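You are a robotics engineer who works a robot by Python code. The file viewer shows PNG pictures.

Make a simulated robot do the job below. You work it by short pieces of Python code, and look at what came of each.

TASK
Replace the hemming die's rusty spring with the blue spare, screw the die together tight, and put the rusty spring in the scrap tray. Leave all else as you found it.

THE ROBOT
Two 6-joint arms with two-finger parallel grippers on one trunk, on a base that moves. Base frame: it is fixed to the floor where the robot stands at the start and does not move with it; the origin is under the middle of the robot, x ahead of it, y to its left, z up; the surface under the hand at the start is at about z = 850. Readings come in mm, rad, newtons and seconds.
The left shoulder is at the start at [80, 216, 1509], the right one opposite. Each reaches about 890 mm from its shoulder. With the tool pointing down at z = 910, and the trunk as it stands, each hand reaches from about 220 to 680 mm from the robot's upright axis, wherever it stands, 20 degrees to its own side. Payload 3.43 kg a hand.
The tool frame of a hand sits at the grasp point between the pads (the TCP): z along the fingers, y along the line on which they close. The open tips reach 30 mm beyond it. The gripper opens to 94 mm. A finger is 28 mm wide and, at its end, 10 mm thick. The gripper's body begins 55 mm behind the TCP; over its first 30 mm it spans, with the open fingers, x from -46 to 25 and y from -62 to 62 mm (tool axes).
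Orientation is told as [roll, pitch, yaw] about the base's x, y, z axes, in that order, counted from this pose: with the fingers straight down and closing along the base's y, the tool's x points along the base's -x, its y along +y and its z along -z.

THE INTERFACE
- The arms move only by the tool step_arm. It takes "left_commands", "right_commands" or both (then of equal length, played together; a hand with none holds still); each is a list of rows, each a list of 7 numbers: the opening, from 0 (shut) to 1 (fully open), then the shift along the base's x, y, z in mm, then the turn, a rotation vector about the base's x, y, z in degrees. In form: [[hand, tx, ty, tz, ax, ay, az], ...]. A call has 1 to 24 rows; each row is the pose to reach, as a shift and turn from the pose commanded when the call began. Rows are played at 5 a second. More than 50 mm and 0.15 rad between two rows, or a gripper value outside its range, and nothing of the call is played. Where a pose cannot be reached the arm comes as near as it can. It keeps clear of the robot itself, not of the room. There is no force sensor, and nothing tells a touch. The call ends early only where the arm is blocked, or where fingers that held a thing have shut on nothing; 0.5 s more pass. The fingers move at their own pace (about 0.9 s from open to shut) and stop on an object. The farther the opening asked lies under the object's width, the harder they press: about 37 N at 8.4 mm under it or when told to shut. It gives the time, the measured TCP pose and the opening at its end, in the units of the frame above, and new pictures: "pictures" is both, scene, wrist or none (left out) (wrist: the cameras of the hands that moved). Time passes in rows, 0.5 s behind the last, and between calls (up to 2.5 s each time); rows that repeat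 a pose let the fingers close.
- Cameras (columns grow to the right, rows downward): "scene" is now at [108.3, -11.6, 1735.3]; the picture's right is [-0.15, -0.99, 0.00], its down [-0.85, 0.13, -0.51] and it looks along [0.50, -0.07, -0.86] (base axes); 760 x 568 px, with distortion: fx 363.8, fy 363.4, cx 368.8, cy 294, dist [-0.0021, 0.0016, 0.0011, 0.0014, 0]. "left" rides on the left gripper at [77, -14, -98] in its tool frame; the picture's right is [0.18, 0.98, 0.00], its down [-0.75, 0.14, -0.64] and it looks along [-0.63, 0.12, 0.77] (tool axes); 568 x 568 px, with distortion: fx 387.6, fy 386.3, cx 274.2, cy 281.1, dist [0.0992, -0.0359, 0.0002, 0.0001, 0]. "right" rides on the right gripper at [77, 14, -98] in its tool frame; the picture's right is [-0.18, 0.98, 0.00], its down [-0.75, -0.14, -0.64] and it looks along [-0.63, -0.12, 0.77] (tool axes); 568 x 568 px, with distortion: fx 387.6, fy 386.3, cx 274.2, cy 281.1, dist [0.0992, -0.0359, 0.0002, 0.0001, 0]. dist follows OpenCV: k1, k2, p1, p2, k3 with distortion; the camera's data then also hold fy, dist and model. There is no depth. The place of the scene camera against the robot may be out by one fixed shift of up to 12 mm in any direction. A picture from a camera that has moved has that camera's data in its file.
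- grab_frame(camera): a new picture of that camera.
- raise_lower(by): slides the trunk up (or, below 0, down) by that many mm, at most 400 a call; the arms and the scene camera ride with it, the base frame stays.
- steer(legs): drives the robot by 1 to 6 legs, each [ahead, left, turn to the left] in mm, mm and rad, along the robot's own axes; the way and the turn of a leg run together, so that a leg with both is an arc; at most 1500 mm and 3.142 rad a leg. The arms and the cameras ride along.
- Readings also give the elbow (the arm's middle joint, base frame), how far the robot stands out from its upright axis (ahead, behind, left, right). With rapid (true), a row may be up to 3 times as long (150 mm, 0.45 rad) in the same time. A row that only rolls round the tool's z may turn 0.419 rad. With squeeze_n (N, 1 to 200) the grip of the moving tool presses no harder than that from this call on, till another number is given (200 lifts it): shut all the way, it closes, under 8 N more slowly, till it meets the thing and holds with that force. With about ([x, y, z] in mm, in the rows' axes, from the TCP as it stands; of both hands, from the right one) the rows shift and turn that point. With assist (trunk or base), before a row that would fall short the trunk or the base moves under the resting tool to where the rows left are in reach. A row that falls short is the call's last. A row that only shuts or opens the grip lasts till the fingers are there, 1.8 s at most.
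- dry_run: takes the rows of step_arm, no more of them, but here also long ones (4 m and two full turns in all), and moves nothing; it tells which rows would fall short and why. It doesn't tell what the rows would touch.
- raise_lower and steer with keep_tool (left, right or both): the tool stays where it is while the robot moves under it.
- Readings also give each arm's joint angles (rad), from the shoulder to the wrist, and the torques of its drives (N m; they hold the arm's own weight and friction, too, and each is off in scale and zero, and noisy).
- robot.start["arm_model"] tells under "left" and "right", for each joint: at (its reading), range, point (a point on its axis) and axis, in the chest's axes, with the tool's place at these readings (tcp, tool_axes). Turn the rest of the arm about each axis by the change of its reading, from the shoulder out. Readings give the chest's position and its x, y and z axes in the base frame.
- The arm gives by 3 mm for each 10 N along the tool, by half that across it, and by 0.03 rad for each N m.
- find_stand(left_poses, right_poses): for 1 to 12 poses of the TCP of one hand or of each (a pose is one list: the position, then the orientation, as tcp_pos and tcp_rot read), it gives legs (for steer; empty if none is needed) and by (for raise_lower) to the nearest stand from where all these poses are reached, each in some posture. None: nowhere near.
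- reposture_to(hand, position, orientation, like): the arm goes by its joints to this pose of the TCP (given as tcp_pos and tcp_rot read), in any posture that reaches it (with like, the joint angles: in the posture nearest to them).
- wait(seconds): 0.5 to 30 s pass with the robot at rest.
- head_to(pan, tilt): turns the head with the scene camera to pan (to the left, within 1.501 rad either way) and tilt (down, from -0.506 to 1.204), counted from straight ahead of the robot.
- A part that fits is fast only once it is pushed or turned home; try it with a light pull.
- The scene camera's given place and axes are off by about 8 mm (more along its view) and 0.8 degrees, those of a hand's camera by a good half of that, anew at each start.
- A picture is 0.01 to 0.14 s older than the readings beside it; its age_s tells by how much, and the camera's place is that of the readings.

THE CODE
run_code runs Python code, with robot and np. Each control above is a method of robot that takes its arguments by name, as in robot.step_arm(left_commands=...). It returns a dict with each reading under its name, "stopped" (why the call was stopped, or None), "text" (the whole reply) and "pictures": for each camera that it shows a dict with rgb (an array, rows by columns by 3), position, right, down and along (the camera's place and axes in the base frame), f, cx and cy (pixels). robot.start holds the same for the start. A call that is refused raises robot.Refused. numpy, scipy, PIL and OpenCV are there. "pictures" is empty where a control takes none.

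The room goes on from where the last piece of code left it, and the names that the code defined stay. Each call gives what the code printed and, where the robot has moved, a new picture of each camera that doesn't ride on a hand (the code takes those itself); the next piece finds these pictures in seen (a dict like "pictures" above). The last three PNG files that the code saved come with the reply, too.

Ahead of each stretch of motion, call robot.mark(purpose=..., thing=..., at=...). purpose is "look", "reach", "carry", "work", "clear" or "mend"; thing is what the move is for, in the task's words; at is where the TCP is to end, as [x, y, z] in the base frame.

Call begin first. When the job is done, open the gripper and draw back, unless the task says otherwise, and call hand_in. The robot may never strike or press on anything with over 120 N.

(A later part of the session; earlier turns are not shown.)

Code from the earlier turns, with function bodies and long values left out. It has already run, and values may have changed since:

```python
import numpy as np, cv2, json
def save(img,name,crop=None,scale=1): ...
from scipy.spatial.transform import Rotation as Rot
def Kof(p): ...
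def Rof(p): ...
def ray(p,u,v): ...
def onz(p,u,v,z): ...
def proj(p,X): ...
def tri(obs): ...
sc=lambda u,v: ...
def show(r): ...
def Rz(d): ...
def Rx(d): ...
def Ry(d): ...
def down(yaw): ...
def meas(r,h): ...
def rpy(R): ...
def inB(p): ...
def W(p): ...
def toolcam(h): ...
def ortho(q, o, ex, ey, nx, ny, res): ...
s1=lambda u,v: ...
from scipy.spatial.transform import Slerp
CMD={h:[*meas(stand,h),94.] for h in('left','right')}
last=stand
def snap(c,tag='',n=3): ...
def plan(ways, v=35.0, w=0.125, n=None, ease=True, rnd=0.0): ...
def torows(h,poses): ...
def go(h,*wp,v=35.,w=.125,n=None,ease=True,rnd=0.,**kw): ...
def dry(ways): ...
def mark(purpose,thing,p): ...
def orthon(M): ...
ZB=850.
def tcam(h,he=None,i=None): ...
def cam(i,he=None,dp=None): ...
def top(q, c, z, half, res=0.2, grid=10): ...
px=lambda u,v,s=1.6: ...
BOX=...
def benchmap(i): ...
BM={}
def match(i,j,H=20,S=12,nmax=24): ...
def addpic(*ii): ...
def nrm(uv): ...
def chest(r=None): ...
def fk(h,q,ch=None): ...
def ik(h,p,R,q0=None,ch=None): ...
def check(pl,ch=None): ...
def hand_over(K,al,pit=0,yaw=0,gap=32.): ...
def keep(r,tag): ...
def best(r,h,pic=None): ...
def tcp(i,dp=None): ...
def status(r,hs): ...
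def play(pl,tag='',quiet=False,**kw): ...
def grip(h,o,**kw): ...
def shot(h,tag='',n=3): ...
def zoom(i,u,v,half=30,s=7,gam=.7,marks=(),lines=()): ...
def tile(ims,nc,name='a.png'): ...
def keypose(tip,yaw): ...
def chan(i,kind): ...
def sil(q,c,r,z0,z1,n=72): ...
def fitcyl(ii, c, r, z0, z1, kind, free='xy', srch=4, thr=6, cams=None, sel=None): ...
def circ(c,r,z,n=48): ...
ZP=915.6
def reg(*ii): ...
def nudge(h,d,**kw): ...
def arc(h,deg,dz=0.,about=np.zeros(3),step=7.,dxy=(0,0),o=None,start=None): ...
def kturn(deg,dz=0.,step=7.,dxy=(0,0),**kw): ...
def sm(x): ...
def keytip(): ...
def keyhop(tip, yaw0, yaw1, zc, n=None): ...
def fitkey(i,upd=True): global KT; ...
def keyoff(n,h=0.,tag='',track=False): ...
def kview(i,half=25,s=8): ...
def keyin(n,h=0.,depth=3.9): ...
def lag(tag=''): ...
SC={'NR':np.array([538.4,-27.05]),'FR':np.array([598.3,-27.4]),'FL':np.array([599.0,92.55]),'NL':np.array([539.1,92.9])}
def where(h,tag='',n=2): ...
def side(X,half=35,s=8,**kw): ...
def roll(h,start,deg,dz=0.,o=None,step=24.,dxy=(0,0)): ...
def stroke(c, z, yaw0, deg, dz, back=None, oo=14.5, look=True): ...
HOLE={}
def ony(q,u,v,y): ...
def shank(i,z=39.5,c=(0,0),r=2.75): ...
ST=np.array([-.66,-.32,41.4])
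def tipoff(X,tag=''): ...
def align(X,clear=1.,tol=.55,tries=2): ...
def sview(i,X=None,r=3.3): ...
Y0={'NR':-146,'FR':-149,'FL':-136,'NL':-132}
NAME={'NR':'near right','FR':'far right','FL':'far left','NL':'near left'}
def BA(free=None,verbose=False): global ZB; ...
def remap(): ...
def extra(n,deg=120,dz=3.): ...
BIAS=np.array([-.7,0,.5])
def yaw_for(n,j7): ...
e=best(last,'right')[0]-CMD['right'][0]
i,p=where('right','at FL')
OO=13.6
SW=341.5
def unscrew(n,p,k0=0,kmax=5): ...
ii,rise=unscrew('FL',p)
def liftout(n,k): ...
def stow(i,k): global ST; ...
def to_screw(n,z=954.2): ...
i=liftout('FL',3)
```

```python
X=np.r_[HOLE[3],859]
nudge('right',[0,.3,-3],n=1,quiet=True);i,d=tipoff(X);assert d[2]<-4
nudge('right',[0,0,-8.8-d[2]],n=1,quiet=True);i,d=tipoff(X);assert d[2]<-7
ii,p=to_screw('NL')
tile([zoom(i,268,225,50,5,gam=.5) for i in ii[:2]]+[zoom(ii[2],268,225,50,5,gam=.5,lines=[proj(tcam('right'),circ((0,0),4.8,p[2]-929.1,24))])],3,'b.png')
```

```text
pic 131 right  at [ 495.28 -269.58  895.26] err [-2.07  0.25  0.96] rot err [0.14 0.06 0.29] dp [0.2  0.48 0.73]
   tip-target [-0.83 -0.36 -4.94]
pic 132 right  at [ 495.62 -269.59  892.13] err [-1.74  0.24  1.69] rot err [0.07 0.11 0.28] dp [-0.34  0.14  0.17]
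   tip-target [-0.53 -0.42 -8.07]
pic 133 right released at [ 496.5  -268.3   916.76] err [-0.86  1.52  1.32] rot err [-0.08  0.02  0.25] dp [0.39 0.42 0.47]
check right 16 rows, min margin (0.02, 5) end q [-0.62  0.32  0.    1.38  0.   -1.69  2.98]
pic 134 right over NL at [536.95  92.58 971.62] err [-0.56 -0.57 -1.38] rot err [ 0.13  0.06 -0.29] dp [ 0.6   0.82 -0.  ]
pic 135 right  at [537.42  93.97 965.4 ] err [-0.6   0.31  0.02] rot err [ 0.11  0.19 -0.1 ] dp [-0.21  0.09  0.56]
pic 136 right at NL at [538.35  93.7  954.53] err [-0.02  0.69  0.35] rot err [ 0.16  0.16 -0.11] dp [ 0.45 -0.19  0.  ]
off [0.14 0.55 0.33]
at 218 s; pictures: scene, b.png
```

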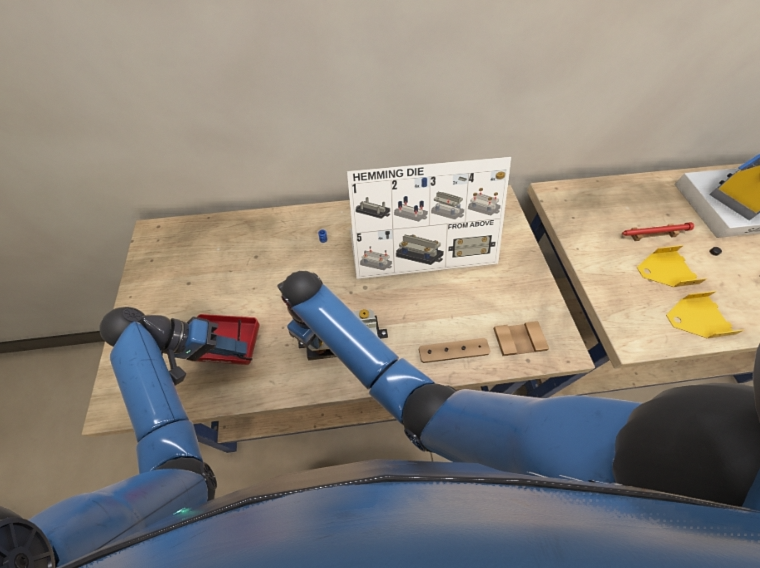

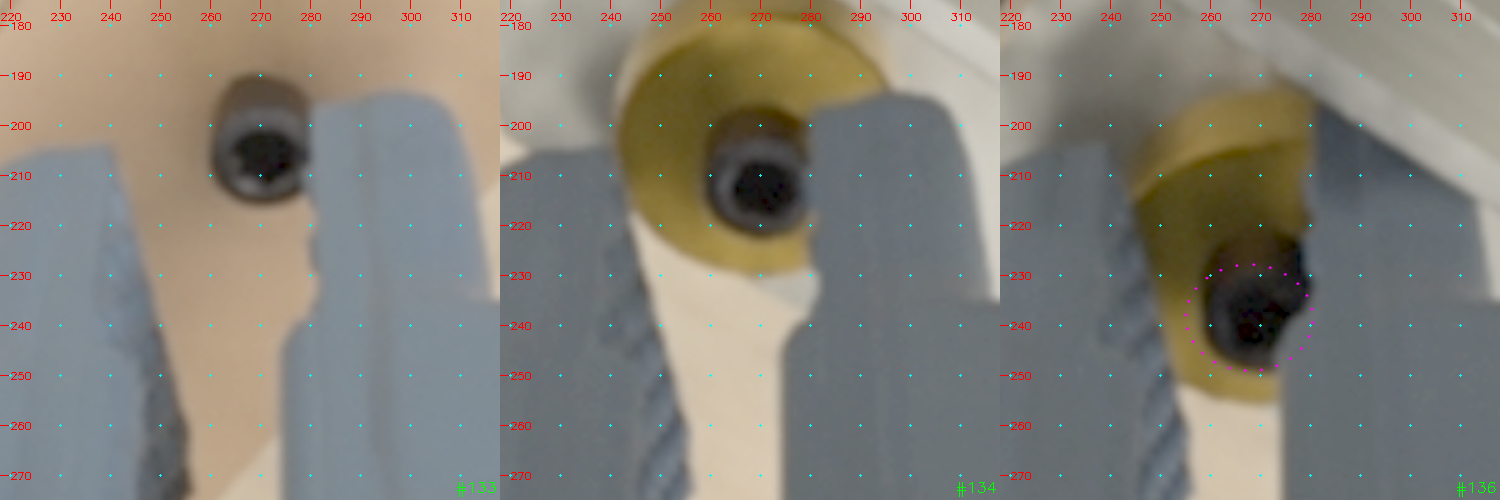

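```python
txt=robot.dry_run(right_commands=[[.14,0,0,0,0,0,341.5*k/16] for k in range(1,17)])['text'];print(txt);assert 'every' in txt
ii,rise=unscrew('NL',p)
tile([zoom(i,268,235,42,5,gam=.5) for i in ii]+[side([*SC['NL'],927],35,6)],3)
```

```text
every row is in reach
   off [0.54 0.55 0.33]
bench px rms 0.37 38
pic 137 right turned at [539.83  93.14 954.98] err [ 1.89  0.58 -0.04] rot err [ 0.14 -0.21  0.09] dp [ 1.75  0.93 -0.17]
0    rise 0.78 op 8.4 tq [-1.4, 12.35, 0.1, 6.19, 0.47, -0.25, -0.14]
bench px rms 0.09 28
pic 138 right open at [537.35  93.34 955.69] err [-0.59  0.77  0.97] rot err [ 0.11  0.22 -0.2 ] dp [-0.09  0.43  0.15]
   off [-0.46  0.19  0.69]
bench px rms 0.36 48
pic 139 right turned at [540.19  93.37 955.69] err [2.05 0.89 0.18] rot err [-0.15 -0.27  0.16] dp [ 1.69  0.77 -0.09]
1    rise 0.69 op 8.3 tq [-0.76, 10.91, 0.49, 5.63, 0.34, -0.41, 0.0]
bench px rms 0.12 28
pic 140 right open at [538.36  92.55 954.67] err [ 0.21  0.07 -0.54] rot err [ 0.09  0.2  -0.21] dp [-0.24  0.13  0.16]
   off [ 0.55 -0.6  -1.13]
pic 141 right turned at [539.28  92.97 956.01] err [ 1.38  0.22 -0.81] rot err [-0.08  0.02 -0.2 ] dp [0.69 0.06 0.18]
2    rise 0.21 op 8.9 tq [-1.8, 14.45, 0.13, 7.03, 0.33, -0.1, 0.02]
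bench px rms 0.1 28
pic 142 right open at [537.79  92.55 956.44] err [-0.11 -0.2  -0.08] rot err [-0.23  0.23 -0.  ] dp [ 0.73 -0.3   0.01]
   off [-0.02 -0.6  -0.16]
pic 143 right turned at [538.98  93.01 957.05] err [ 1.07 -0.01 -0.64] rot err [-0.31 -0.09 -0.15] dp [ 1.16 -0.02 -0.12]
3    rise 0.45 op 8.6 tq [-1.88, 14.78, 0.38, 7.38, 0.81, 0.21, 0.01]
pic 144 right open at [537.32  93.05 956.55] err [-0.59  0.03 -0.84] rot err [ 0.02  0.3  -0.27] dp [0.23 0.32 0.24]
   off [-0.49 -0.1  -0.85]
pic 145 right turned at [537.93  93.73 961.84] err [-0.2   0.67  0.47] rot err [-0.14 -0.11  0.06] dp [ 0.21  0.1  -0.08]
4    rise 4.44 op 8.3 tq [-0.62, 13.96, 0.67, 6.36, 0.09, 0.17, -0.02]
pic 146 left
at 257 s; pictures: scene, a.png
```

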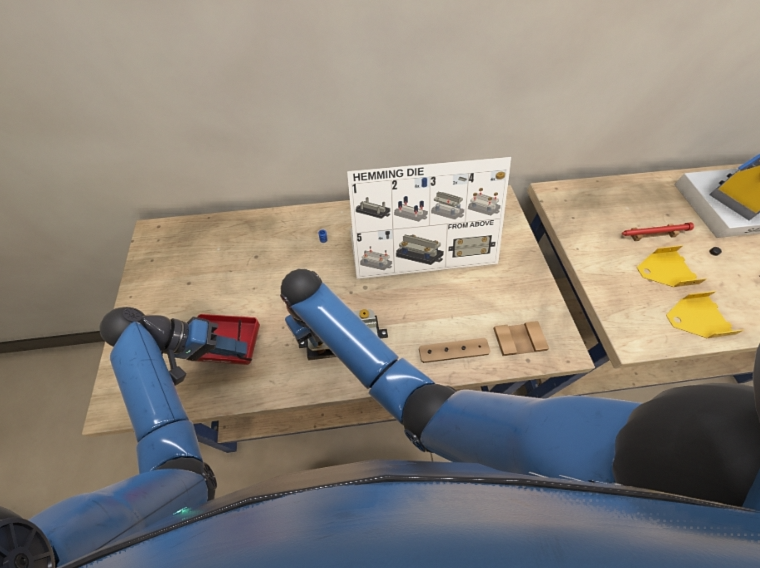

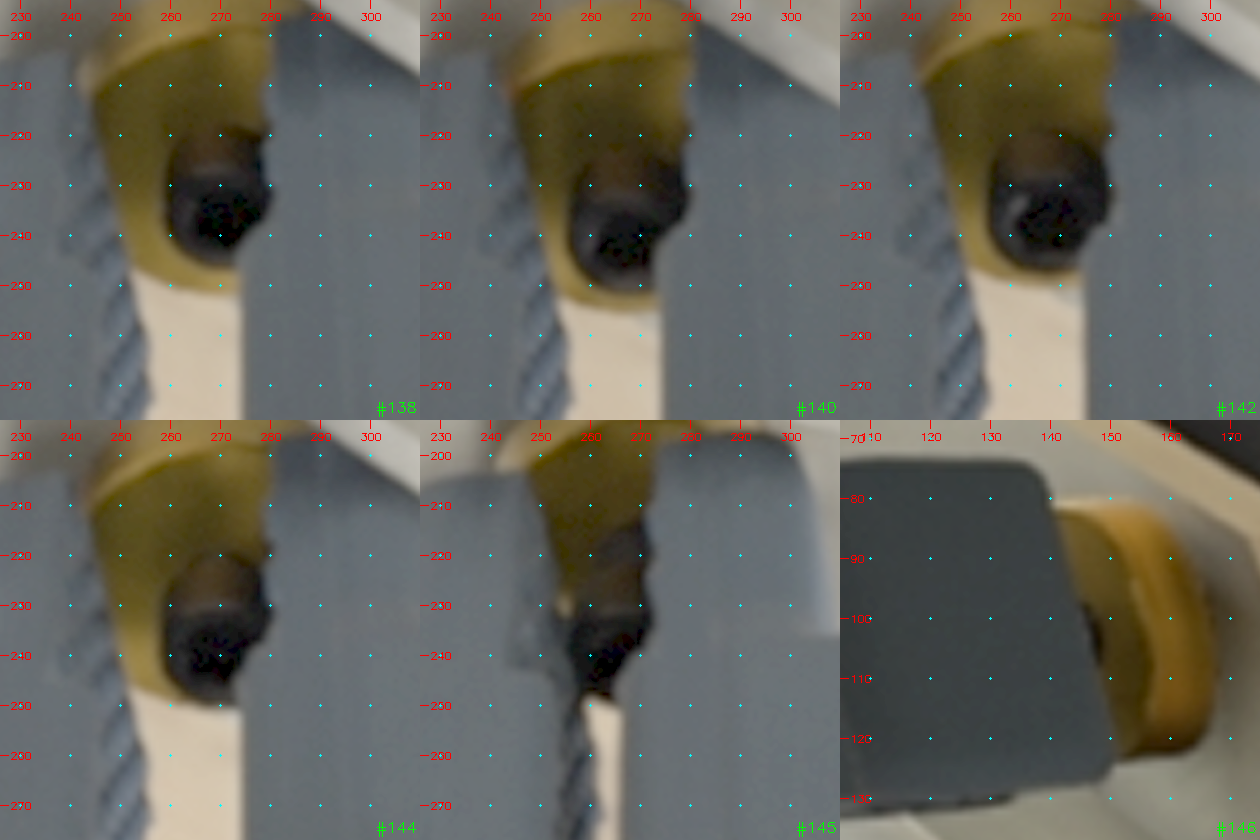

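```python
BIAS=np.array([-2.,.7,.3])
def stow(i,k):
    global ST
    ST=shank(i,41.2);ims=[zoom(i,266,222,30,6,gam=.5,lines=fitcyl.edges)];assert np.hypot(*ST[:2])<2.5
    R=down(135);t=np.r_[HOLE[k],859+2.]-R@ST-BIAS;a=CMD['right'][0]
    pl=plan({'right':[(np.r_[(a+(t-a)*.62)[:2],989],down(155),0),(t+[0,0,35],R,0),(t+[0,0,5],R,0),(t,R,0)]},v=36,w=.14,rnd=.8);assert check(pl)
    play(pl,quiet=True)
    X=np.r_[HOLE[k],859];ii,d=align(X,tol=.85)
    p0,R,_=CMD['right'];c=p0+np.r_[-.7*d[:2],-d[2]]
    play({'right':[(c+[0,0,z],R,0) for z in(.4,-1.8,-4.5)]},quiet=True);i,d=tipoff(X);ii.append(i)
    tile(ims+[sview(i,X) for i in ii],4)
    assert d[2]<-2.
    nudge('right',[0,0,-8.8-d[2]],n=1,quiet=True);i,d=tipoff(X);ii.append(i)
    tile(ims+[sview(i,X) for i in ii],4)
i=liftout('NL',4);addpic(i);KEYF=list(BM);stow(i,4)
j=shot('left','washers loose');reg(j);LW=j
save(zoom(j,140,115,115,4),'b.png')
```

```text
pic 147 right screw lifted at [538.12  92.66 987.55] err [-0.01 -0.41 -0.45] rot err [-0.16 -0.03 -0.15] dp [0.64 0.04 0.03]
8.3
147 {1: 6, 54: 6, 32: 6, 75: 6, 126: 17}
shank {'x': -0.06, 'y': -0.14, 'r': 2.75, 'b': 41.2, 't': 28.0, 'h': 0.0, 'n': 22, 'med': 0.1}
check right 14 rows, min margin (0.06, 5) end q [ 0.38  0.02  0.    1.54  0.   -1.56 -2.73]
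pic 148 right  at [ 496.82 -315.05  901.7 ] err [-1.51 -0.86 -0.2 ] rot err [0.   0.06 0.18] dp [ 0.21 -0.63  0.04]
   tip-target [ 0.45 -1.56  1.5 ]
pic 149 right  at [ 496.25 -314.53  901.92] err [-1.67 -1.74  0.52] rot err [0.01 0.06 0.19] dp [ 0.39 -0.75  0.41]
   tip-target [-0.12 -1.03  1.72]
pic 150 right  at [ 496.07 -312.72  900.66] err [-1.96 -0.86 -0.02] rot err [0.07 0.03 0.21] dp [0.22 0.19 0.18]
   tip-target [-0.28  0.82  0.46]
pic 151 right  at [ 497.6  -313.29  896.34] err [-0.62 -0.86  0.62] rot err [0.05 0.08 0.21] dp [0.13 0.22 0.33]
   tip-target [ 1.22  0.24 -3.86]
pic 152 right  at [ 497.9  -313.61  892.24] err [-0.33 -1.17  1.46] rot err [0.04 0.14 0.16] dp [0.44 0.29 0.05]
   tip-target [ 1.47 -0.09 -7.96]
pic 153 left washers loose
at 264 s; pictures: scene, a.png, b.png
```

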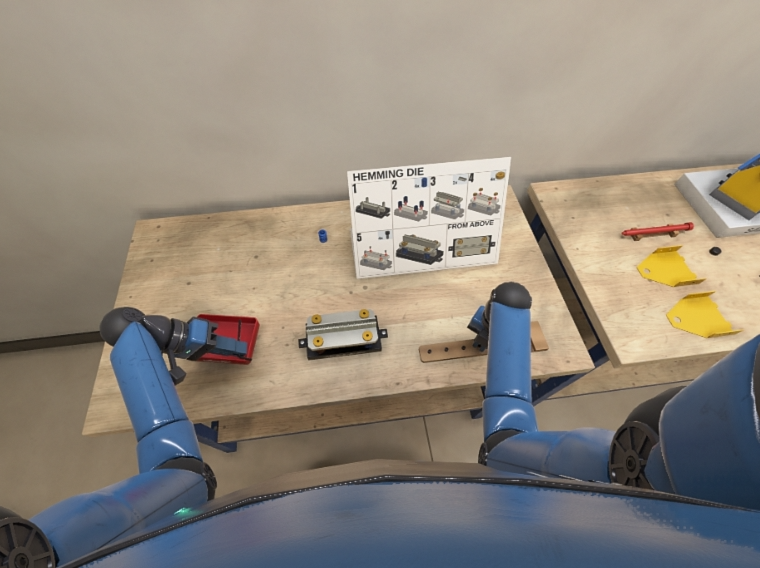

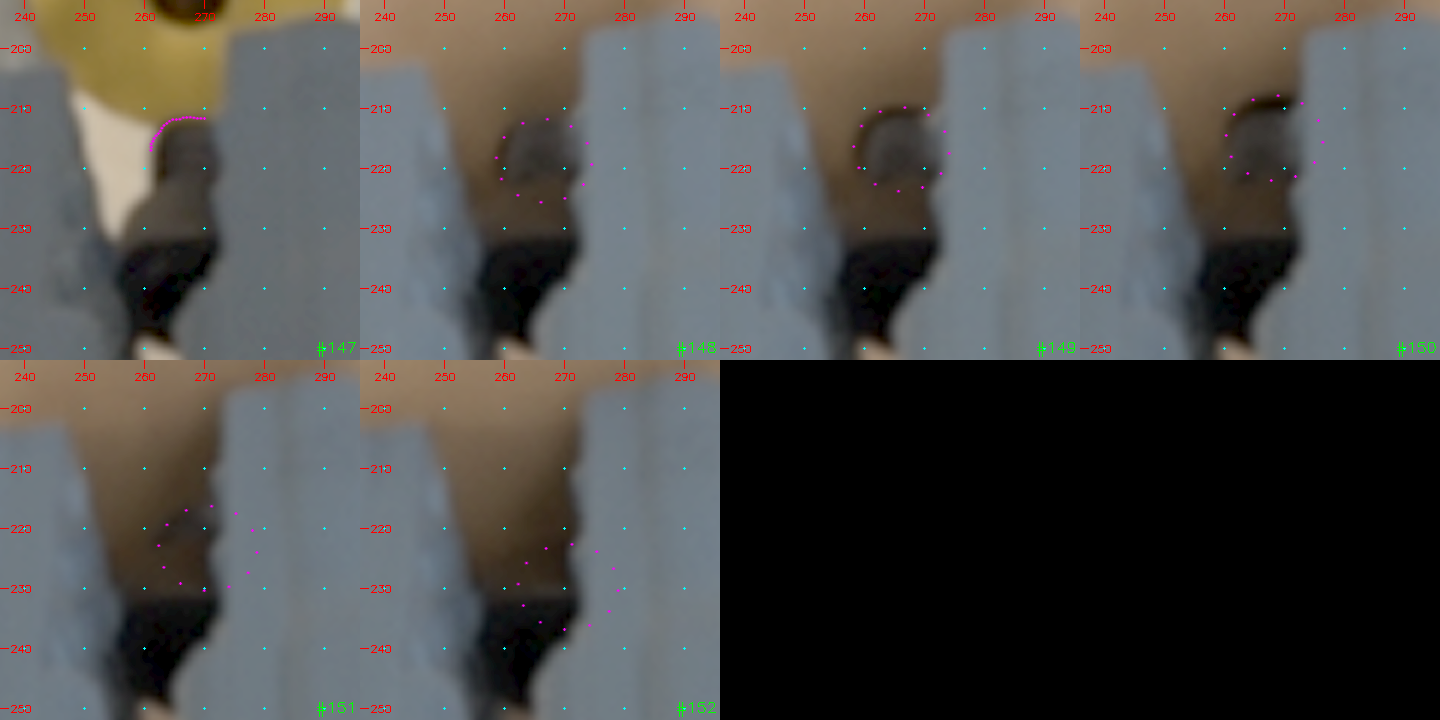

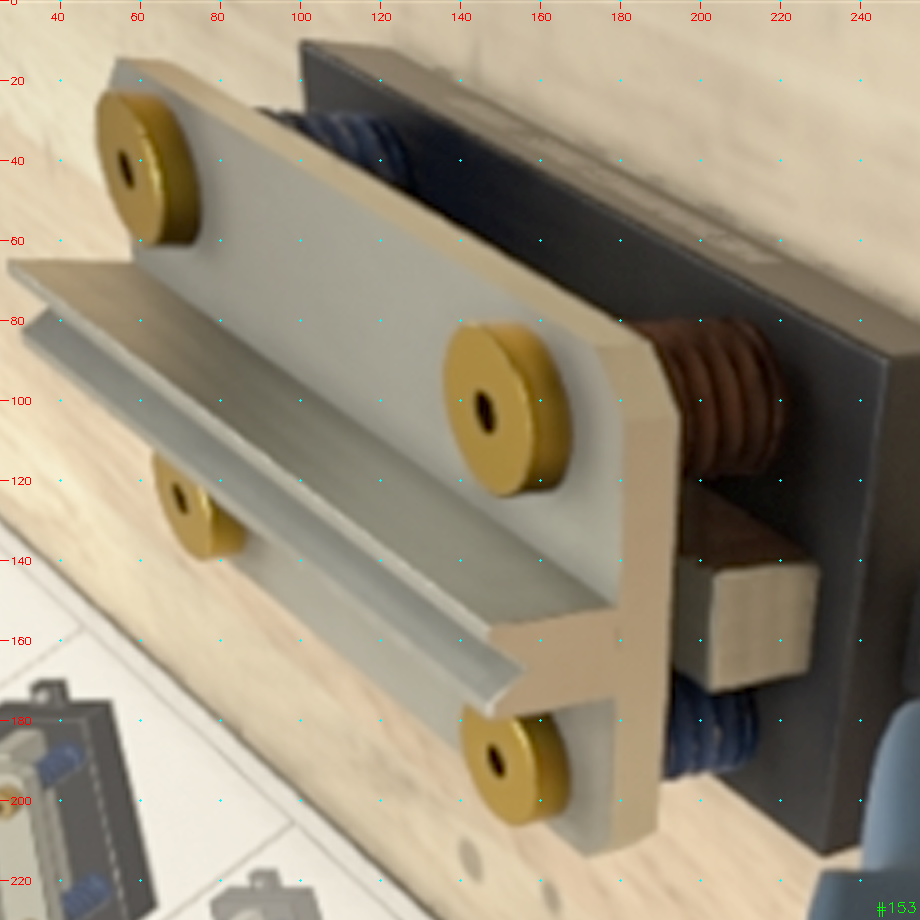

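```python
CMD['right'][0]=CMD['right'][0]+[-.7,0,0]
def hop(h,t,R,o,zc,up=14,dn=18,v=34,w=.14,first=None,**kw):
    # straight up, across at height zc, straight down
    a,Ra,oa=CMD[h];t=np.array(t,float);sl=Slerp([0,1],Rot.from_matrix([Ra,R]));r=lambda s:sl(s).as_matrix()
    fa=.08 if zc-a[2]<60 else .2;fb=.92 if zc-t[2]<60 else .8
    m=lambda s:np.r_[(a+(t-a)*s)[:2],zc];o1=oa if first is None else first
    sv=CMD[h][2];CMD[h][2]=o1
    pl=plan({h:[(a+[0,0,up],Ra,o1),(m(fa),r(fa),o),(m(fb),r(fb),o),(t+[0,0,dn],R,o)]},v=v,w=w,rnd=.45);CMD[h][2]=sv
    pl[h]=([(a,Ra,first)] if first is not None else [])+[(a+[0,0,5],Ra,o1)]+pl[h]+[(t+[0,0,dn*f],R,o) for f in(.45,.12,0)]
    assert check(pl)
    return play(pl,**kw)
def washer(i,c,zb,srch=6):
    f=fitcyl(i,c,12.25,zb,zb+7.4,'y','xy',srch);e=fitcyl.edges
    g=fitcyl(i,[f['x'],f['y']],3.2,zb+7.5,zb+7.5,'dark','xyr',4,thr=3);washer.e=e+fitcyl.edges
    print('washer rim',f['x'],f['y'],f['n'],f['med'],'hole',g['x'],g['y'],g['r'],g['n'],g['med']);return np.array([g['x'],g['y']])
WZ=947.8
t=np.r_[SC['NR']+[0,.5],WZ]
mark('reach','near right washer',t)
hop('right',t,down(0),36,982,up=22,dn=24,first=13,w=.3,rapid=True)
i,p=where('right','at washer NR');washer(i,SC['NR'],ZP)
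tile([zoom(i,268,225,70,4,gam=.6,lines=washer.e),side([*SC['NR'],925],35,8)],2)
```

```text
check right 17 rows, min margin (0.19, 4) end q [-0.38  0.15  0.    1.53  0.   -1.68  0.39]
r p [539.14 -24.95 947.2 ] rpy [0.11 0.03 0.24] dp [ 1.33  1.57 -0.6 ] dr [0.11 0.03 0.24] op 35.6 chest z 1508.8 
   q [-0.384, 0.147, 0.0, 1.531, 0.002, -1.677, 0.393] tq [-0.41, 11.52, 0.21, 7.04, -0.04, 0.02, 0.01]
pic 154 right at washer NR at [538.5  -25.41 946.8 ] err [ 0.69  1.11 -1.  ] rot err [0.05 0.01 0.23] dp [ 0.03 -0.39  0.19]
washer rim 536.99 -27.13 63 0.2 hole 537.08 -27.12 3.09 72 0.0
pic 155 left
at 268 s; pictures: scene, a.png
```

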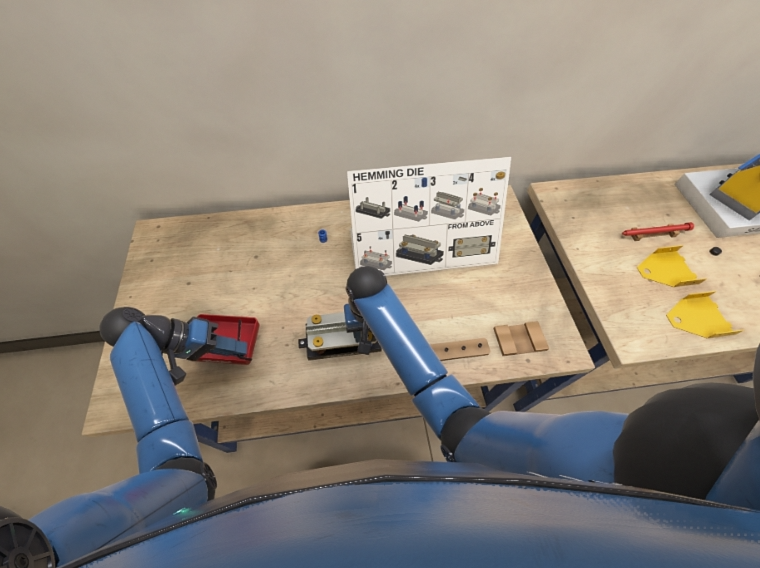

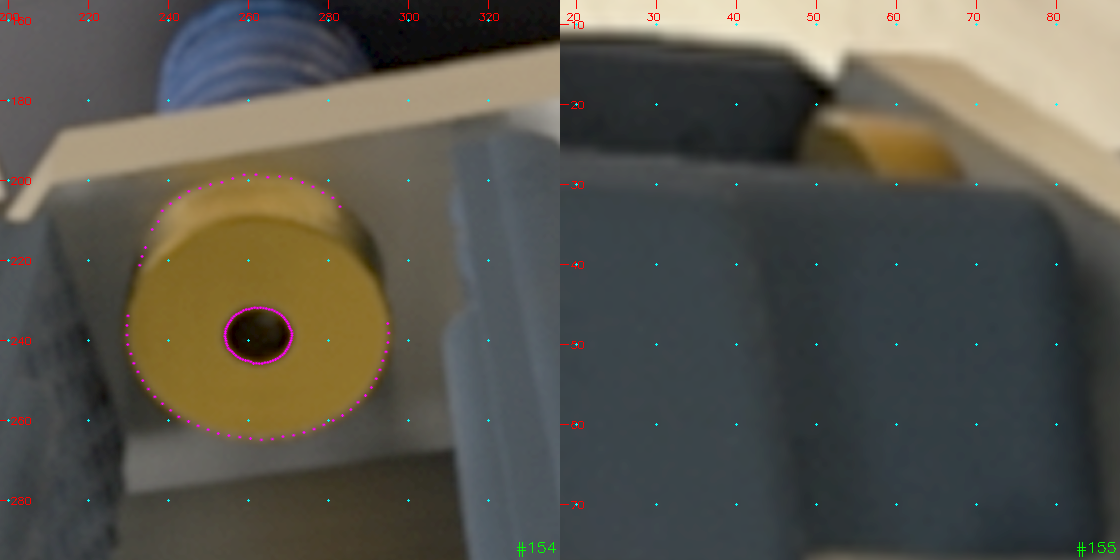

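```python
WS={'NR':np.array([555,-130.]),'FR':np.array([555,-180.]),'NL':np.array([555,-230.]),'FL':np.array([555,-280.])}
p0=CMD['right'][0]+[-.5,-1.6,.3];R=CMD['right'][1]
play({'right':[(p0,R,32),(p0,R,0)]});i0,pg=where('right','washer gripped');c=washer(i0,SC['NR'],ZP)
mark('carry','near right washer',[*WS['NR'],881])
go('right',(p0+[0,0,32],None,None),v=12)
i,p=where('right','washer lifted');washer(i,c,ZP+p[2]-pg[2])
tile([zoom(i0,268,215,70,4,gam=.6),zoom(i,268,215,70,4,gam=.6,lines=washer.e),side([*SC['NR'],925],35,8)],3)
```

```text
r p [536.72 -27.65 947.97] rpy [0.11 0.05 0.26] dp [-0.59  0.47 -0.13] dr [0.11 0.05 0.26] op 22.1 chest z 1508.8 
   q [-0.379, 0.14, 0.0, 1.541, 0.002, -1.681, 0.387] tq [-0.64, 11.7, 0.49, 6.95, 0.0, 0.03, 0.01]
pic 156 right washer gripped at [537.24 -28.17 947.71] err [-0.07 -0.05 -0.39] rot err [ 0.09 -0.02  0.21] dp [0.03 0.18 0.08]
washer rim 537.06 -28.25 50 0.22 hole 537.28 -28.34 3.09 72 0.09
r p [537.07 -26.99 980.46] rpy [ 0.11 -0.02  0.25] dp [-0.24  1.13  0.36] dr [ 0.11 -0.02  0.25] op 22.1 chest z 1508.8 
   q [-0.38, 0.143, 0.0, 1.639, 0.002, -1.782, 0.389] tq [-0.88, 11.92, 0.88, 7.3, -0.01, -0.04, 0.01]
pic 157 right washer lifted at [536.6  -27.17 979.38] err [-0.71  0.95 -0.72] rot err [ 0.11 -0.07  0.26] dp [-0.08  0.09 -0.53]
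washer rim 536.33 -27.25 57 0.22 hole 536.64 -28.17 2.65 45 0.3
pic 158 left
at 270 s; pictures: scene, a.png
```

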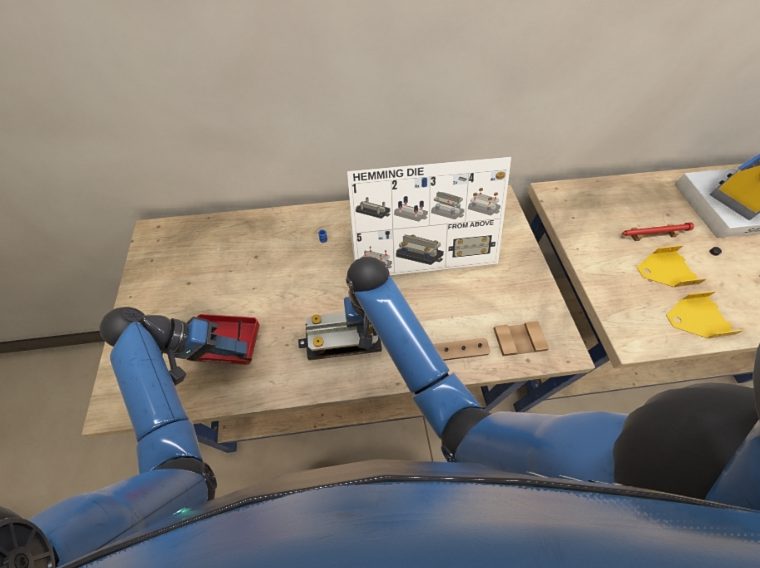

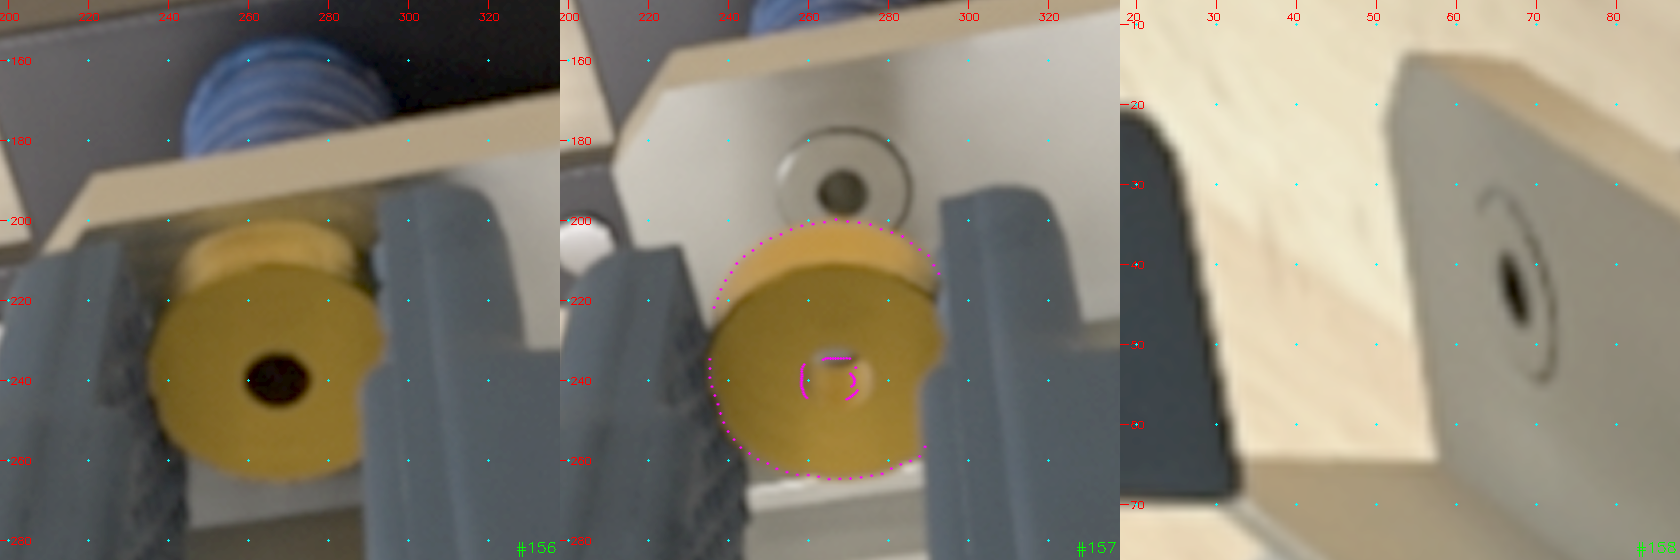

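```python
WAT={}
def putwasher(n,gz,lifted=False):
    t=np.r_[WS[n],gz-(ZP-ZB)];mark('carry',NAME[n]+' washer',t)
    if lifted:
        a=CMD['right'][0];pl=plan({'right':[(np.r_[(a+(t-a)*.8)[:2],a[2]],None,0),(t+[0,0,18],None,0)]},rnd=.6)
        pl['right']+=[(t+[0,0,18*f],down(0),0) for f in(.45,.12,0)];play(pl,quiet=True)
    else: hop('right',t,down(0),0,982,up=24,quiet=True)
    i,p=where('right','washer down');WAT[n]=p[:2].copy();BOX['w'+n]=(p[0]-14,p[0]+14,p[1]-14,p[1]+14,9);print('op',last['right_opening']);return i
def getwasher(n):
    t=np.r_[SC[n],WZ+.5];mark('reach',NAME[n]+' washer',t)
    hop('right',t,down(0),35,982,up=16,dn=24,first=35,quiet=True)
    i,p=where('right','at washer '+n);c=washer(i,SC[n],ZP);e=washer.e
    d=np.r_[c,WZ]-p;print('d',d);assert np.linalg.norm(d)<4
    p0=CMD['right'][0]+.7*d;R=CMD['right'][1]
    play({'right':[(p0,R,32),(p0,R,0)]},quiet=True);i0,pg=where('right','washer gripped');print('op',last['right_opening']);assert 20<last['right_opening']<25
    return [zoom(i,268,225,60,4,gam=.6,lines=e),zoom(i0,268,225,60,4,gam=.6)],pg[2]
i=putwasher('NR',947.7,True);ims=[zoom(i,268,225,60,4,gam=.6)]
m,gz=getwasher('FR');ims+=m
i=putwasher('FR',gz);ims+=[zoom(i,268,225,60,4,gam=.6)]
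tile(ims,2)
```

```text
pic 159 right washer down at [ 554.77 -128.85  881.51] err [-0.23  1.15  0.5 ] rot err [ 0.05 -0.02  0.22] dp [ 0.25  0.17 -0.02]
op 22.1
check right 12 rows, min margin (0.23, 4) end q [-0.33  0.3   0.    1.32  0.   -1.62  0.34]
pic 160 right at washer FR at [598.76 -27.12 948.7 ] err [0.9  0.26 0.4 ] rot err [ 0.04 -0.02  0.27] dp [-0.01 -0.21 -0.25]
washer rim 597.38 -26.81 52 0.34 hole 597.79 -26.87 3.07 72 0.09
d [-0.97  0.25 -0.9 ]
pic 161 right washer gripped at [597.8  -26.79 947.33] err [ 0.62  0.42 -0.34] rot err [0.07 0.05 0.28] dp [0.37 0.34 0.17]
op 23.7
check right 13 rows, min margin (0.22, 4) end q [ 0.    0.12  0.    1.35  0.   -1.47  0.01]
pic 162 right washer down at [ 555.71 -180.26  881.8 ] err [ 0.71 -0.26  1.16] rot err [0.02 0.04 0.21] dp [ 0.31 -0.3   0.27]
op 23.7
at 279 s; pictures: scene, a.png
```

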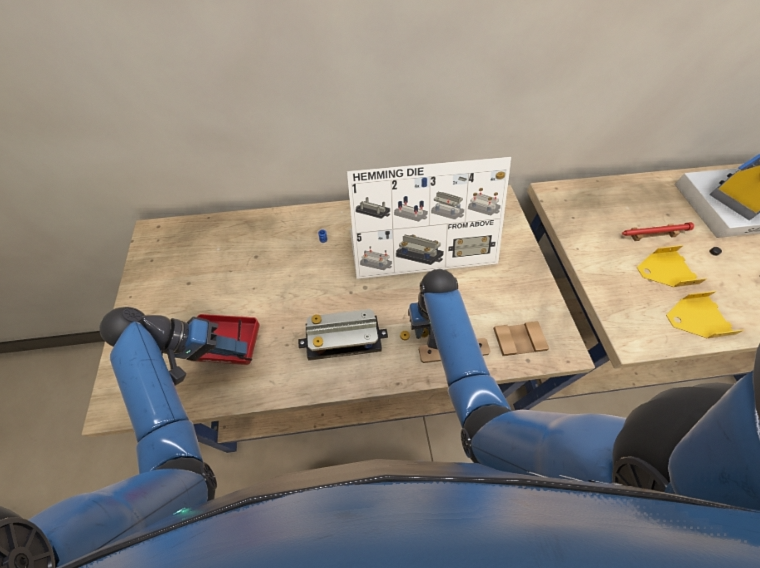

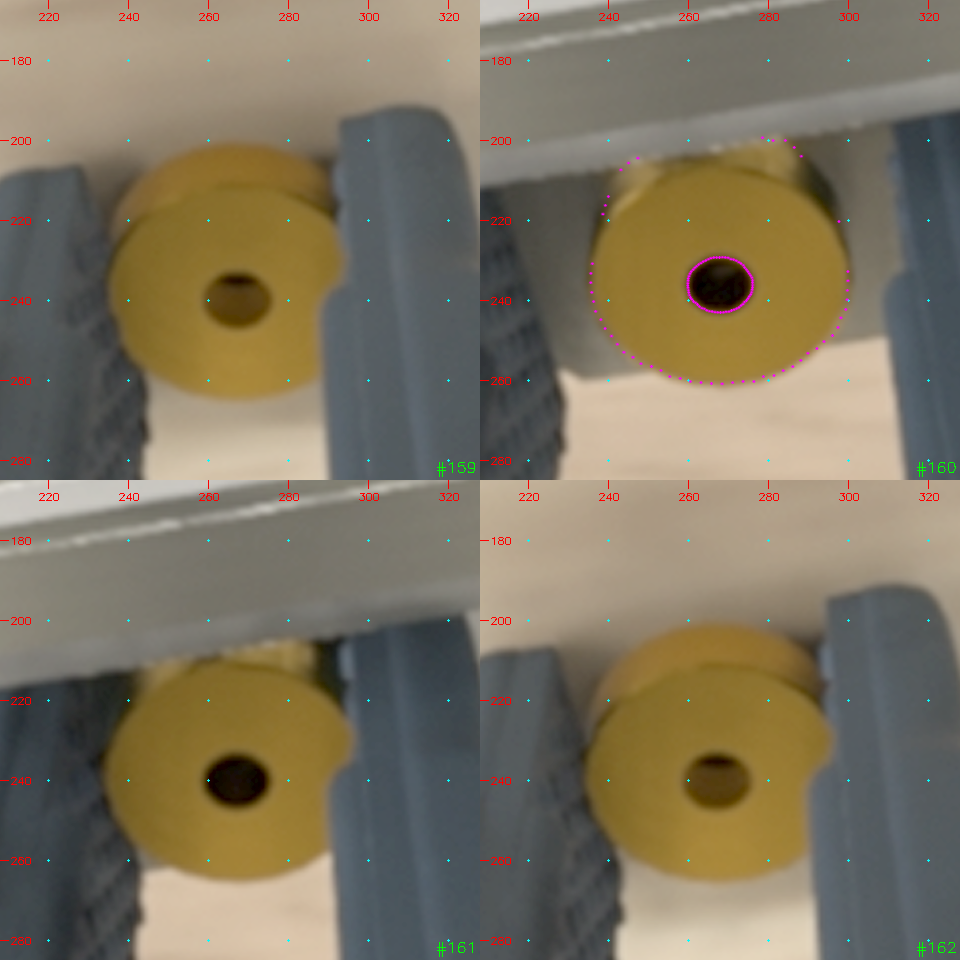

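```python
CMD['right'][0]=CMD['right'][0]+[.4,.3,.4]
ims=[]
for n in('NL','FL'):
    m,gz=getwasher(n);ims+=m
    i=putwasher(n,gz);ims+=[zoom(i,268,225,60,4,gam=.6)]
tile(ims,3)
j=shot('left','plate bare');reg(j);LB=j
save(zoom(j,140,115,115,4),'b.png')
```

```text
check right 16 rows, min margin (0.22, 4) end q [-0.62  0.32  0.    1.3   0.   -1.62  0.63]
pic 163 right at washer NL at [537.88  93.47 946.31] err [-0.33  0.32 -1.99] rot err [0.04 0.12 0.26] dp [0.46 0.63 0.5 ]
washer rim 537.95 93.06 60 0.18 hole 538.08 93.02 3.07 72 0.01
d [ 0.2  -0.45  1.49]
pic 164 right washer gripped at [538.48  92.41 947.95] err [ 0.14 -0.42 -1.39] rot err [0.03 0.09 0.28] dp [ 0.13  0.13 -0.32]
op 23.7
check right 17 rows, min margin (0.21, 4) end q [ 0.13  0.13  0.    1.34  0.   -1.47 -0.12]
pic 165 right washer down at [ 555.72 -231.12  882.  ] err [ 0.72 -1.12  0.74] rot err [0.02 0.01 0.24] dp [0.18 0.34 0.01]
op 23.7
check right 18 rows, min margin (0.22, 4) end q [-0.55  0.48  0.    1.04 -0.   -1.52  0.56]
pic 166 right at washer FL at [598.83  93.69 947.47] err [ 0.57  0.9  -0.83] rot err [0.02 0.08 0.25] dp [ 0.09  0.21 -0.12]
washer rim 598.57 93.43 53 0.41 hole 599.07 93.31 3.1 72 0.02
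d [ 0.24 -0.38  0.33]
pic 167 right washer gripped at [598.85  92.64 947.81] err [ 0.43  0.12 -0.72] rot err [-0.01  0.1   0.26] dp [-0.1   0.12 -0.27]
op 23.8
check right 18 rows, min margin (0.22, 4) end q [ 0.25  0.16  0.    1.31  0.   -1.46 -0.24]
pic 168 right washer down at [ 556.89 -279.97  881.28] err [1.89 0.03 0.17] rot err [-0.    0.04  0.29] dp [0.44 0.3  0.51]
op 23.8
pic 169 left plate bare
at 297 s; pictures: scene, a.png, b.png
```

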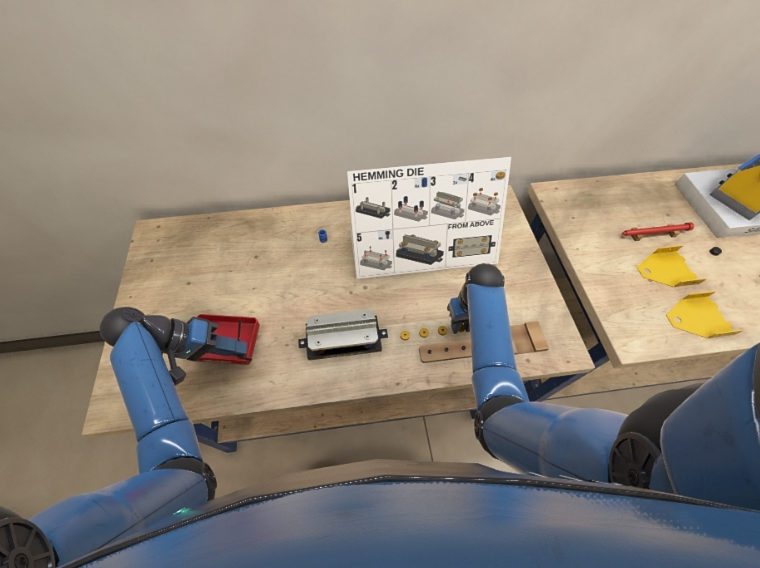

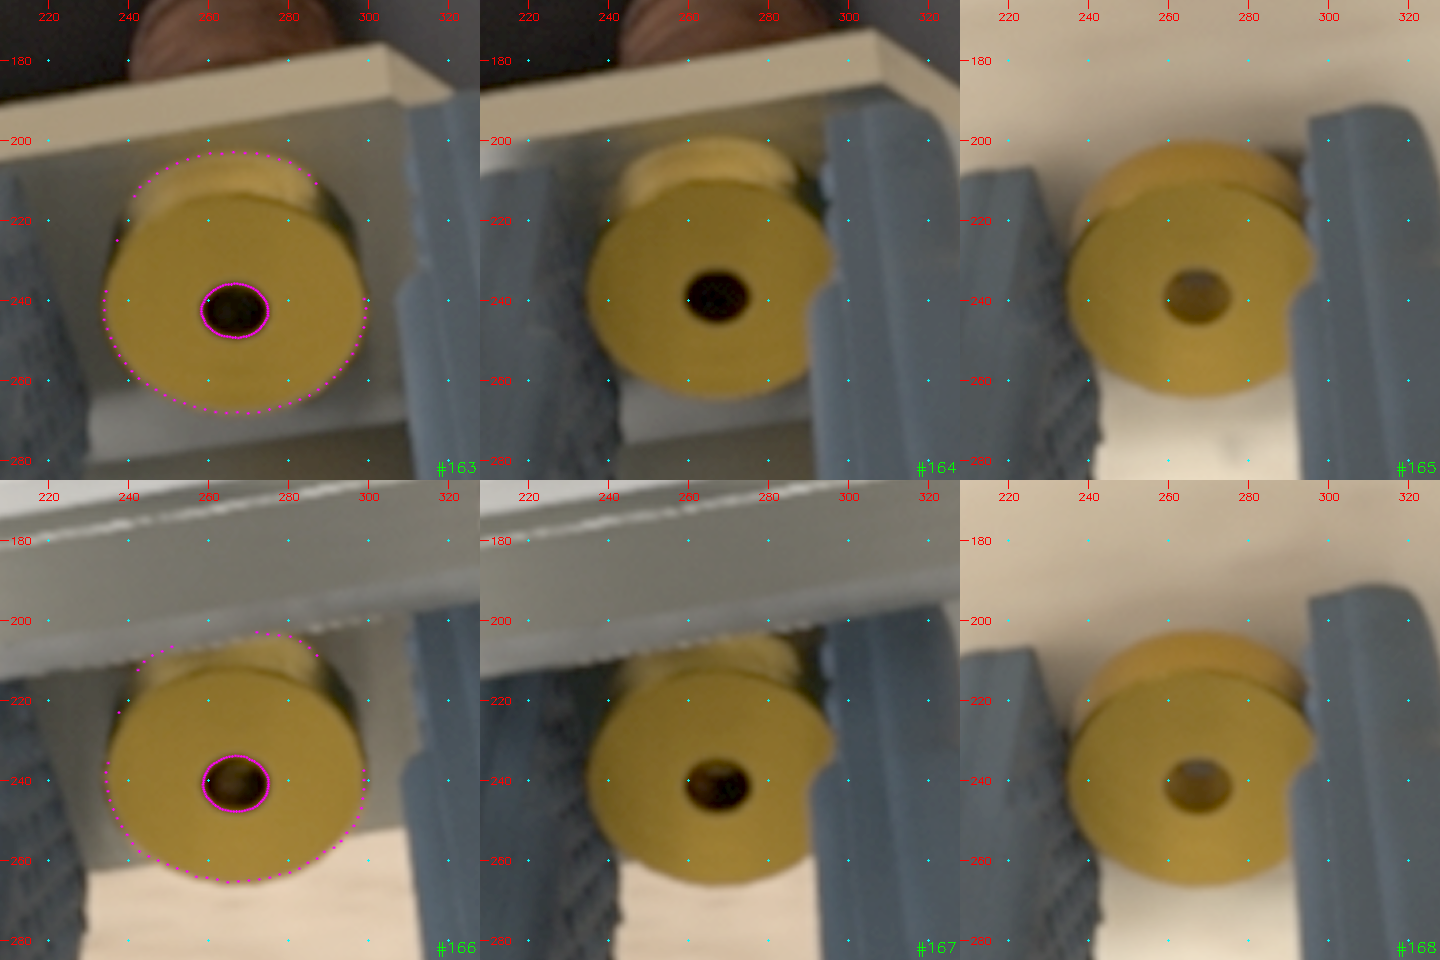

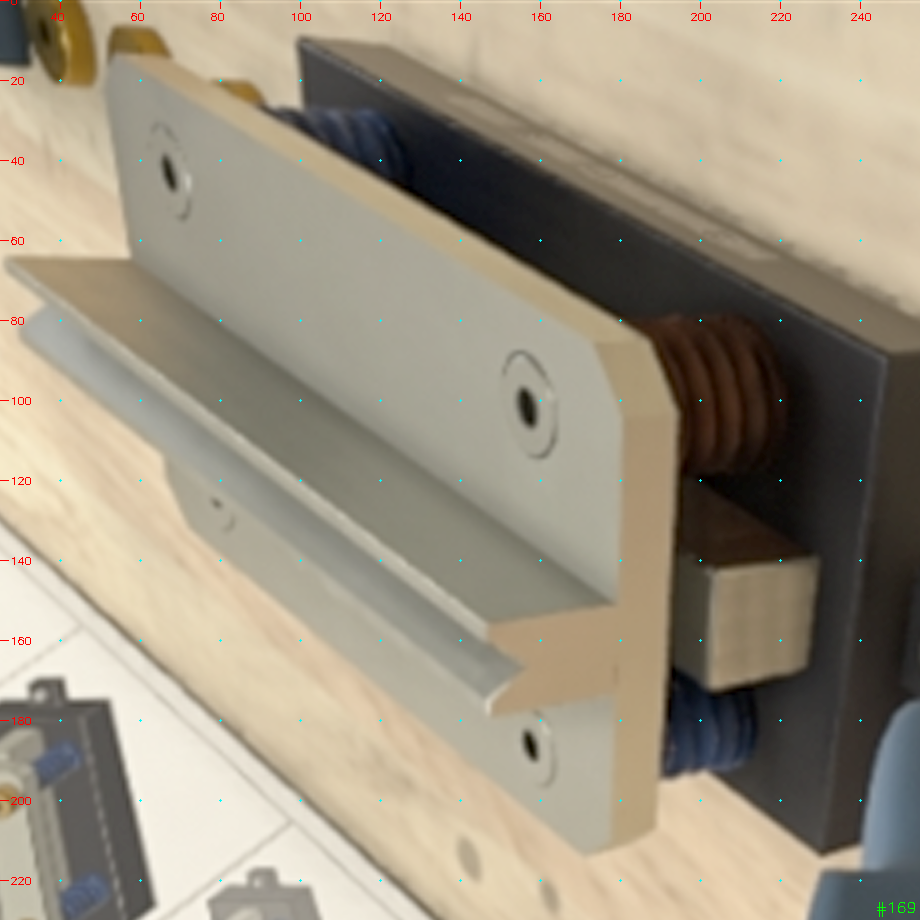

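```python
DC=np.mean(list(SC.values()),0);print(DC)
for h in('right',): CMD[h][1]=Rz(.22)@CMD[h][1]
t=np.r_[DC,949.];mark('reach','upper die',t)
hop('right',t,down(89.8),32,984,up=16,dn=24,first=35)
i,p=where('right','at ridge')
def posts(i,names=('NR','FR','FL','NL'),dz=0):
    e=[]
    for n in names:
        try:
            f=fitcyl(i,SC[n],3,ZP+dz,ZP+dz,'dark','xyr',4,thr=3);e+=fitcyl.edges;print(n,np.array([f['x'],f['y']])-SC[n],f['r'],f['n'],f['med'])
        except Exception as ex: print(n,'no fit')
    return e
e=posts(i)
save(zoom(i,284,284,284,2,gam=1,lines=e),'a.png')
```

```text
[568.03  32.89]
check right 19 rows, min margin (0.21, 4) end q [-0.48  0.3   0.    1.33  0.   -1.63 -1.08]
r p [568.7   33.16 948.98] rpy [ 0.24 -0.03 89.49] dp [ 0.66  0.27 -0.02] dr [ 0.03  0.24 -0.31] op 31.8 chest z 1508.8 
   q [-0.475, 0.3, 0.0, 1.326, 0.002, -1.63, -1.073] tq [-0.05, 13.54, 0.65, 7.03, 0.0, 0.02, -0.04]
pic 170 right at ridge at [568.03  33.42 948.25] err [-0.01  0.53 -0.75] rot err [ 0.06  0.25 -0.32] dp [-0.16  0.42 -0.55]
NR [ 0.16 -0.27] 3.11 63 0.1
FR [-0.16 -0.16] 3.04 72 0.02
FL [ 0.14 -0.76] 2.88 35 0.01
NL no fit
at 302 s; pictures: scene, a.png
```

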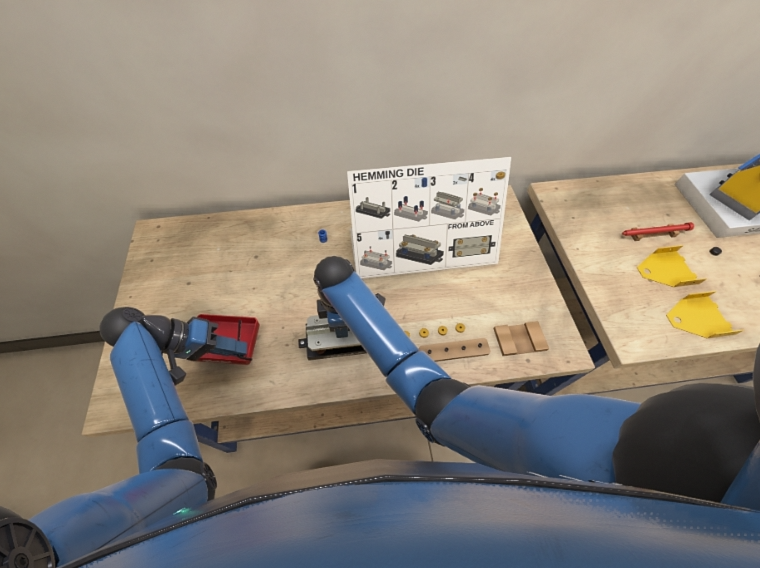

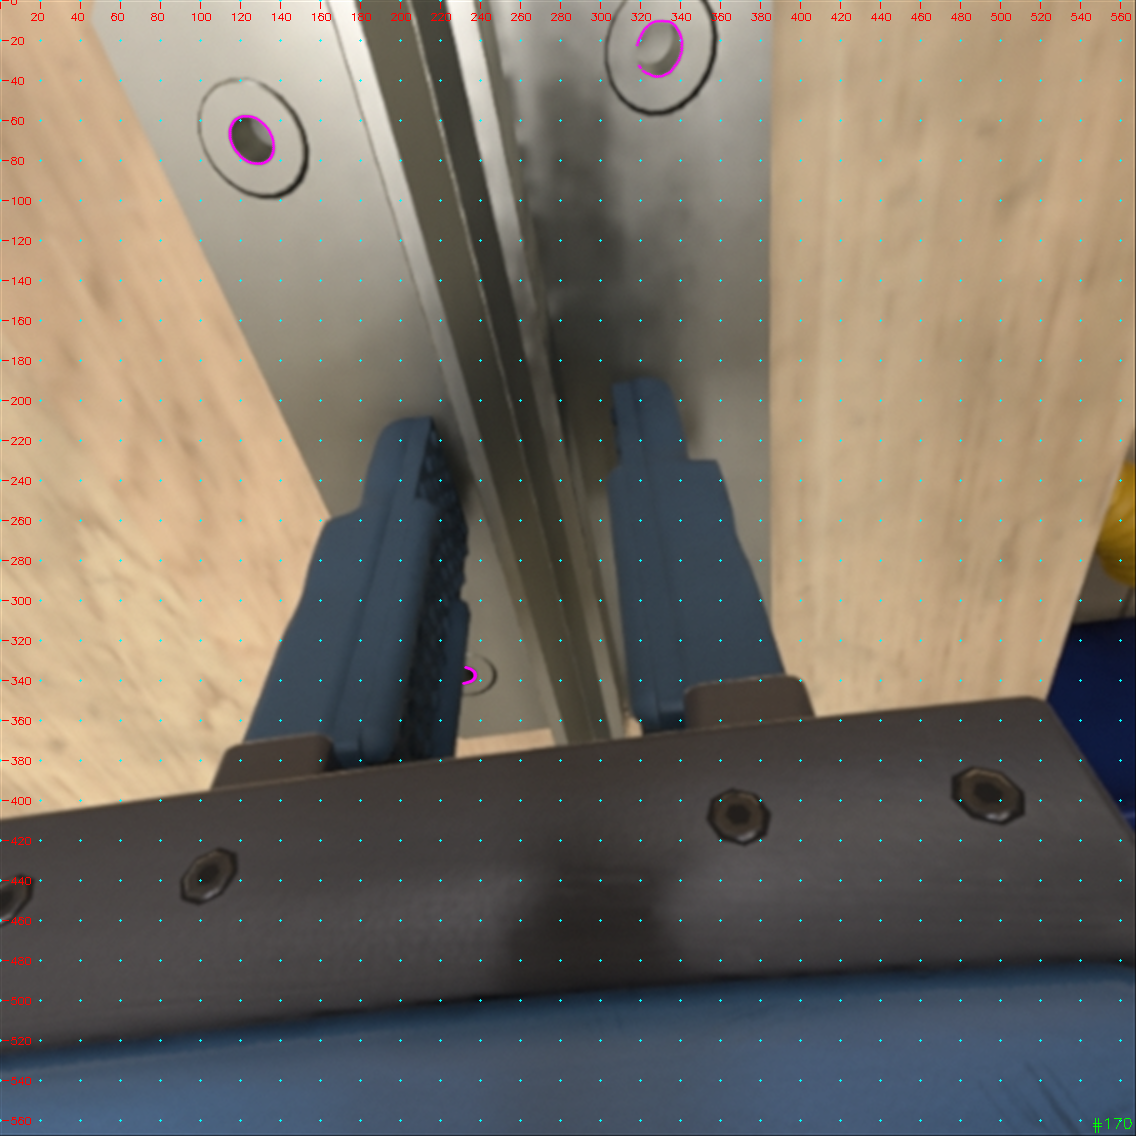

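```python
p0=CMD['right'][0]+[0,-.3,0];RPL=Ry(-.2)@Rz(.3)@CMD['right'][1]
play({'right':[(p0,RPL,26),(p0,RPL,0)]});IG,pg=where('right','plate gripped');posts(IG,('NR','FR'))
PS=np.array([652,-178.])
mark('carry','upper die',[*PS,893])
go('right',(p0+[0,0,9],None,None),v=3)
i,p=where('right','plate up');e=posts(i,('NR','FR'))
j=shot('left');tile([zoom(i,240,140,140,2,gam=1,lines=e),zoom(j,140,140,140,2)],2)
```

```text
r p [568.32  31.73 948.91] rpy [-0.15  0.07 89.85] dp [ 0.29 -0.85 -0.09] dr [-0.07  0.05 -0.25] op 15.9 chest z 1508.8 
   q [-0.475, 0.293, 0.0, 1.335, -0.002, -1.627, -1.08] tq [-0.26, 13.92, -0.21, 6.88, -0.01, 0.14, -0.09]
pic 171 right plate gripped at [567.46  31.8  948.4 ] err [-0.57 -0.79 -0.6 ] rot err [-0.03  0.01 -0.22] dp [-0.29  0.46 -0.13]
NR [-0.05 -0.17] 3.13 49 0.1
FR [-0.38 -0.06] 3.05 72 0.01
r p [568.35  32.17 953.28] rpy [-0.04  0.16 89.88] dp [ 0.31 -0.42 -4.72] dr [-0.16  0.16 -0.22] op 15.9 chest z 1508.6 
   q [-0.478, 0.291, 0.0, 1.353, -0.003, -1.644, -1.079] tq [-1.16, 20.56, 0.47, 12.07, 0.15, 0.14, -0.08]
pic 172 right plate up at [567.82  31.96 952.  ] err [-0.21 -0.62 -6.  ] rot err [-0.17  0.13 -0.21] dp [ 0.25  0.2  -0.72]
NR [-0.03 -0.18] 3.12 65 0.1
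FR [-0.3  -0.07] 3.04 72 0.01
pic 173 left
at 304 s; pictures: scene, a.png
```

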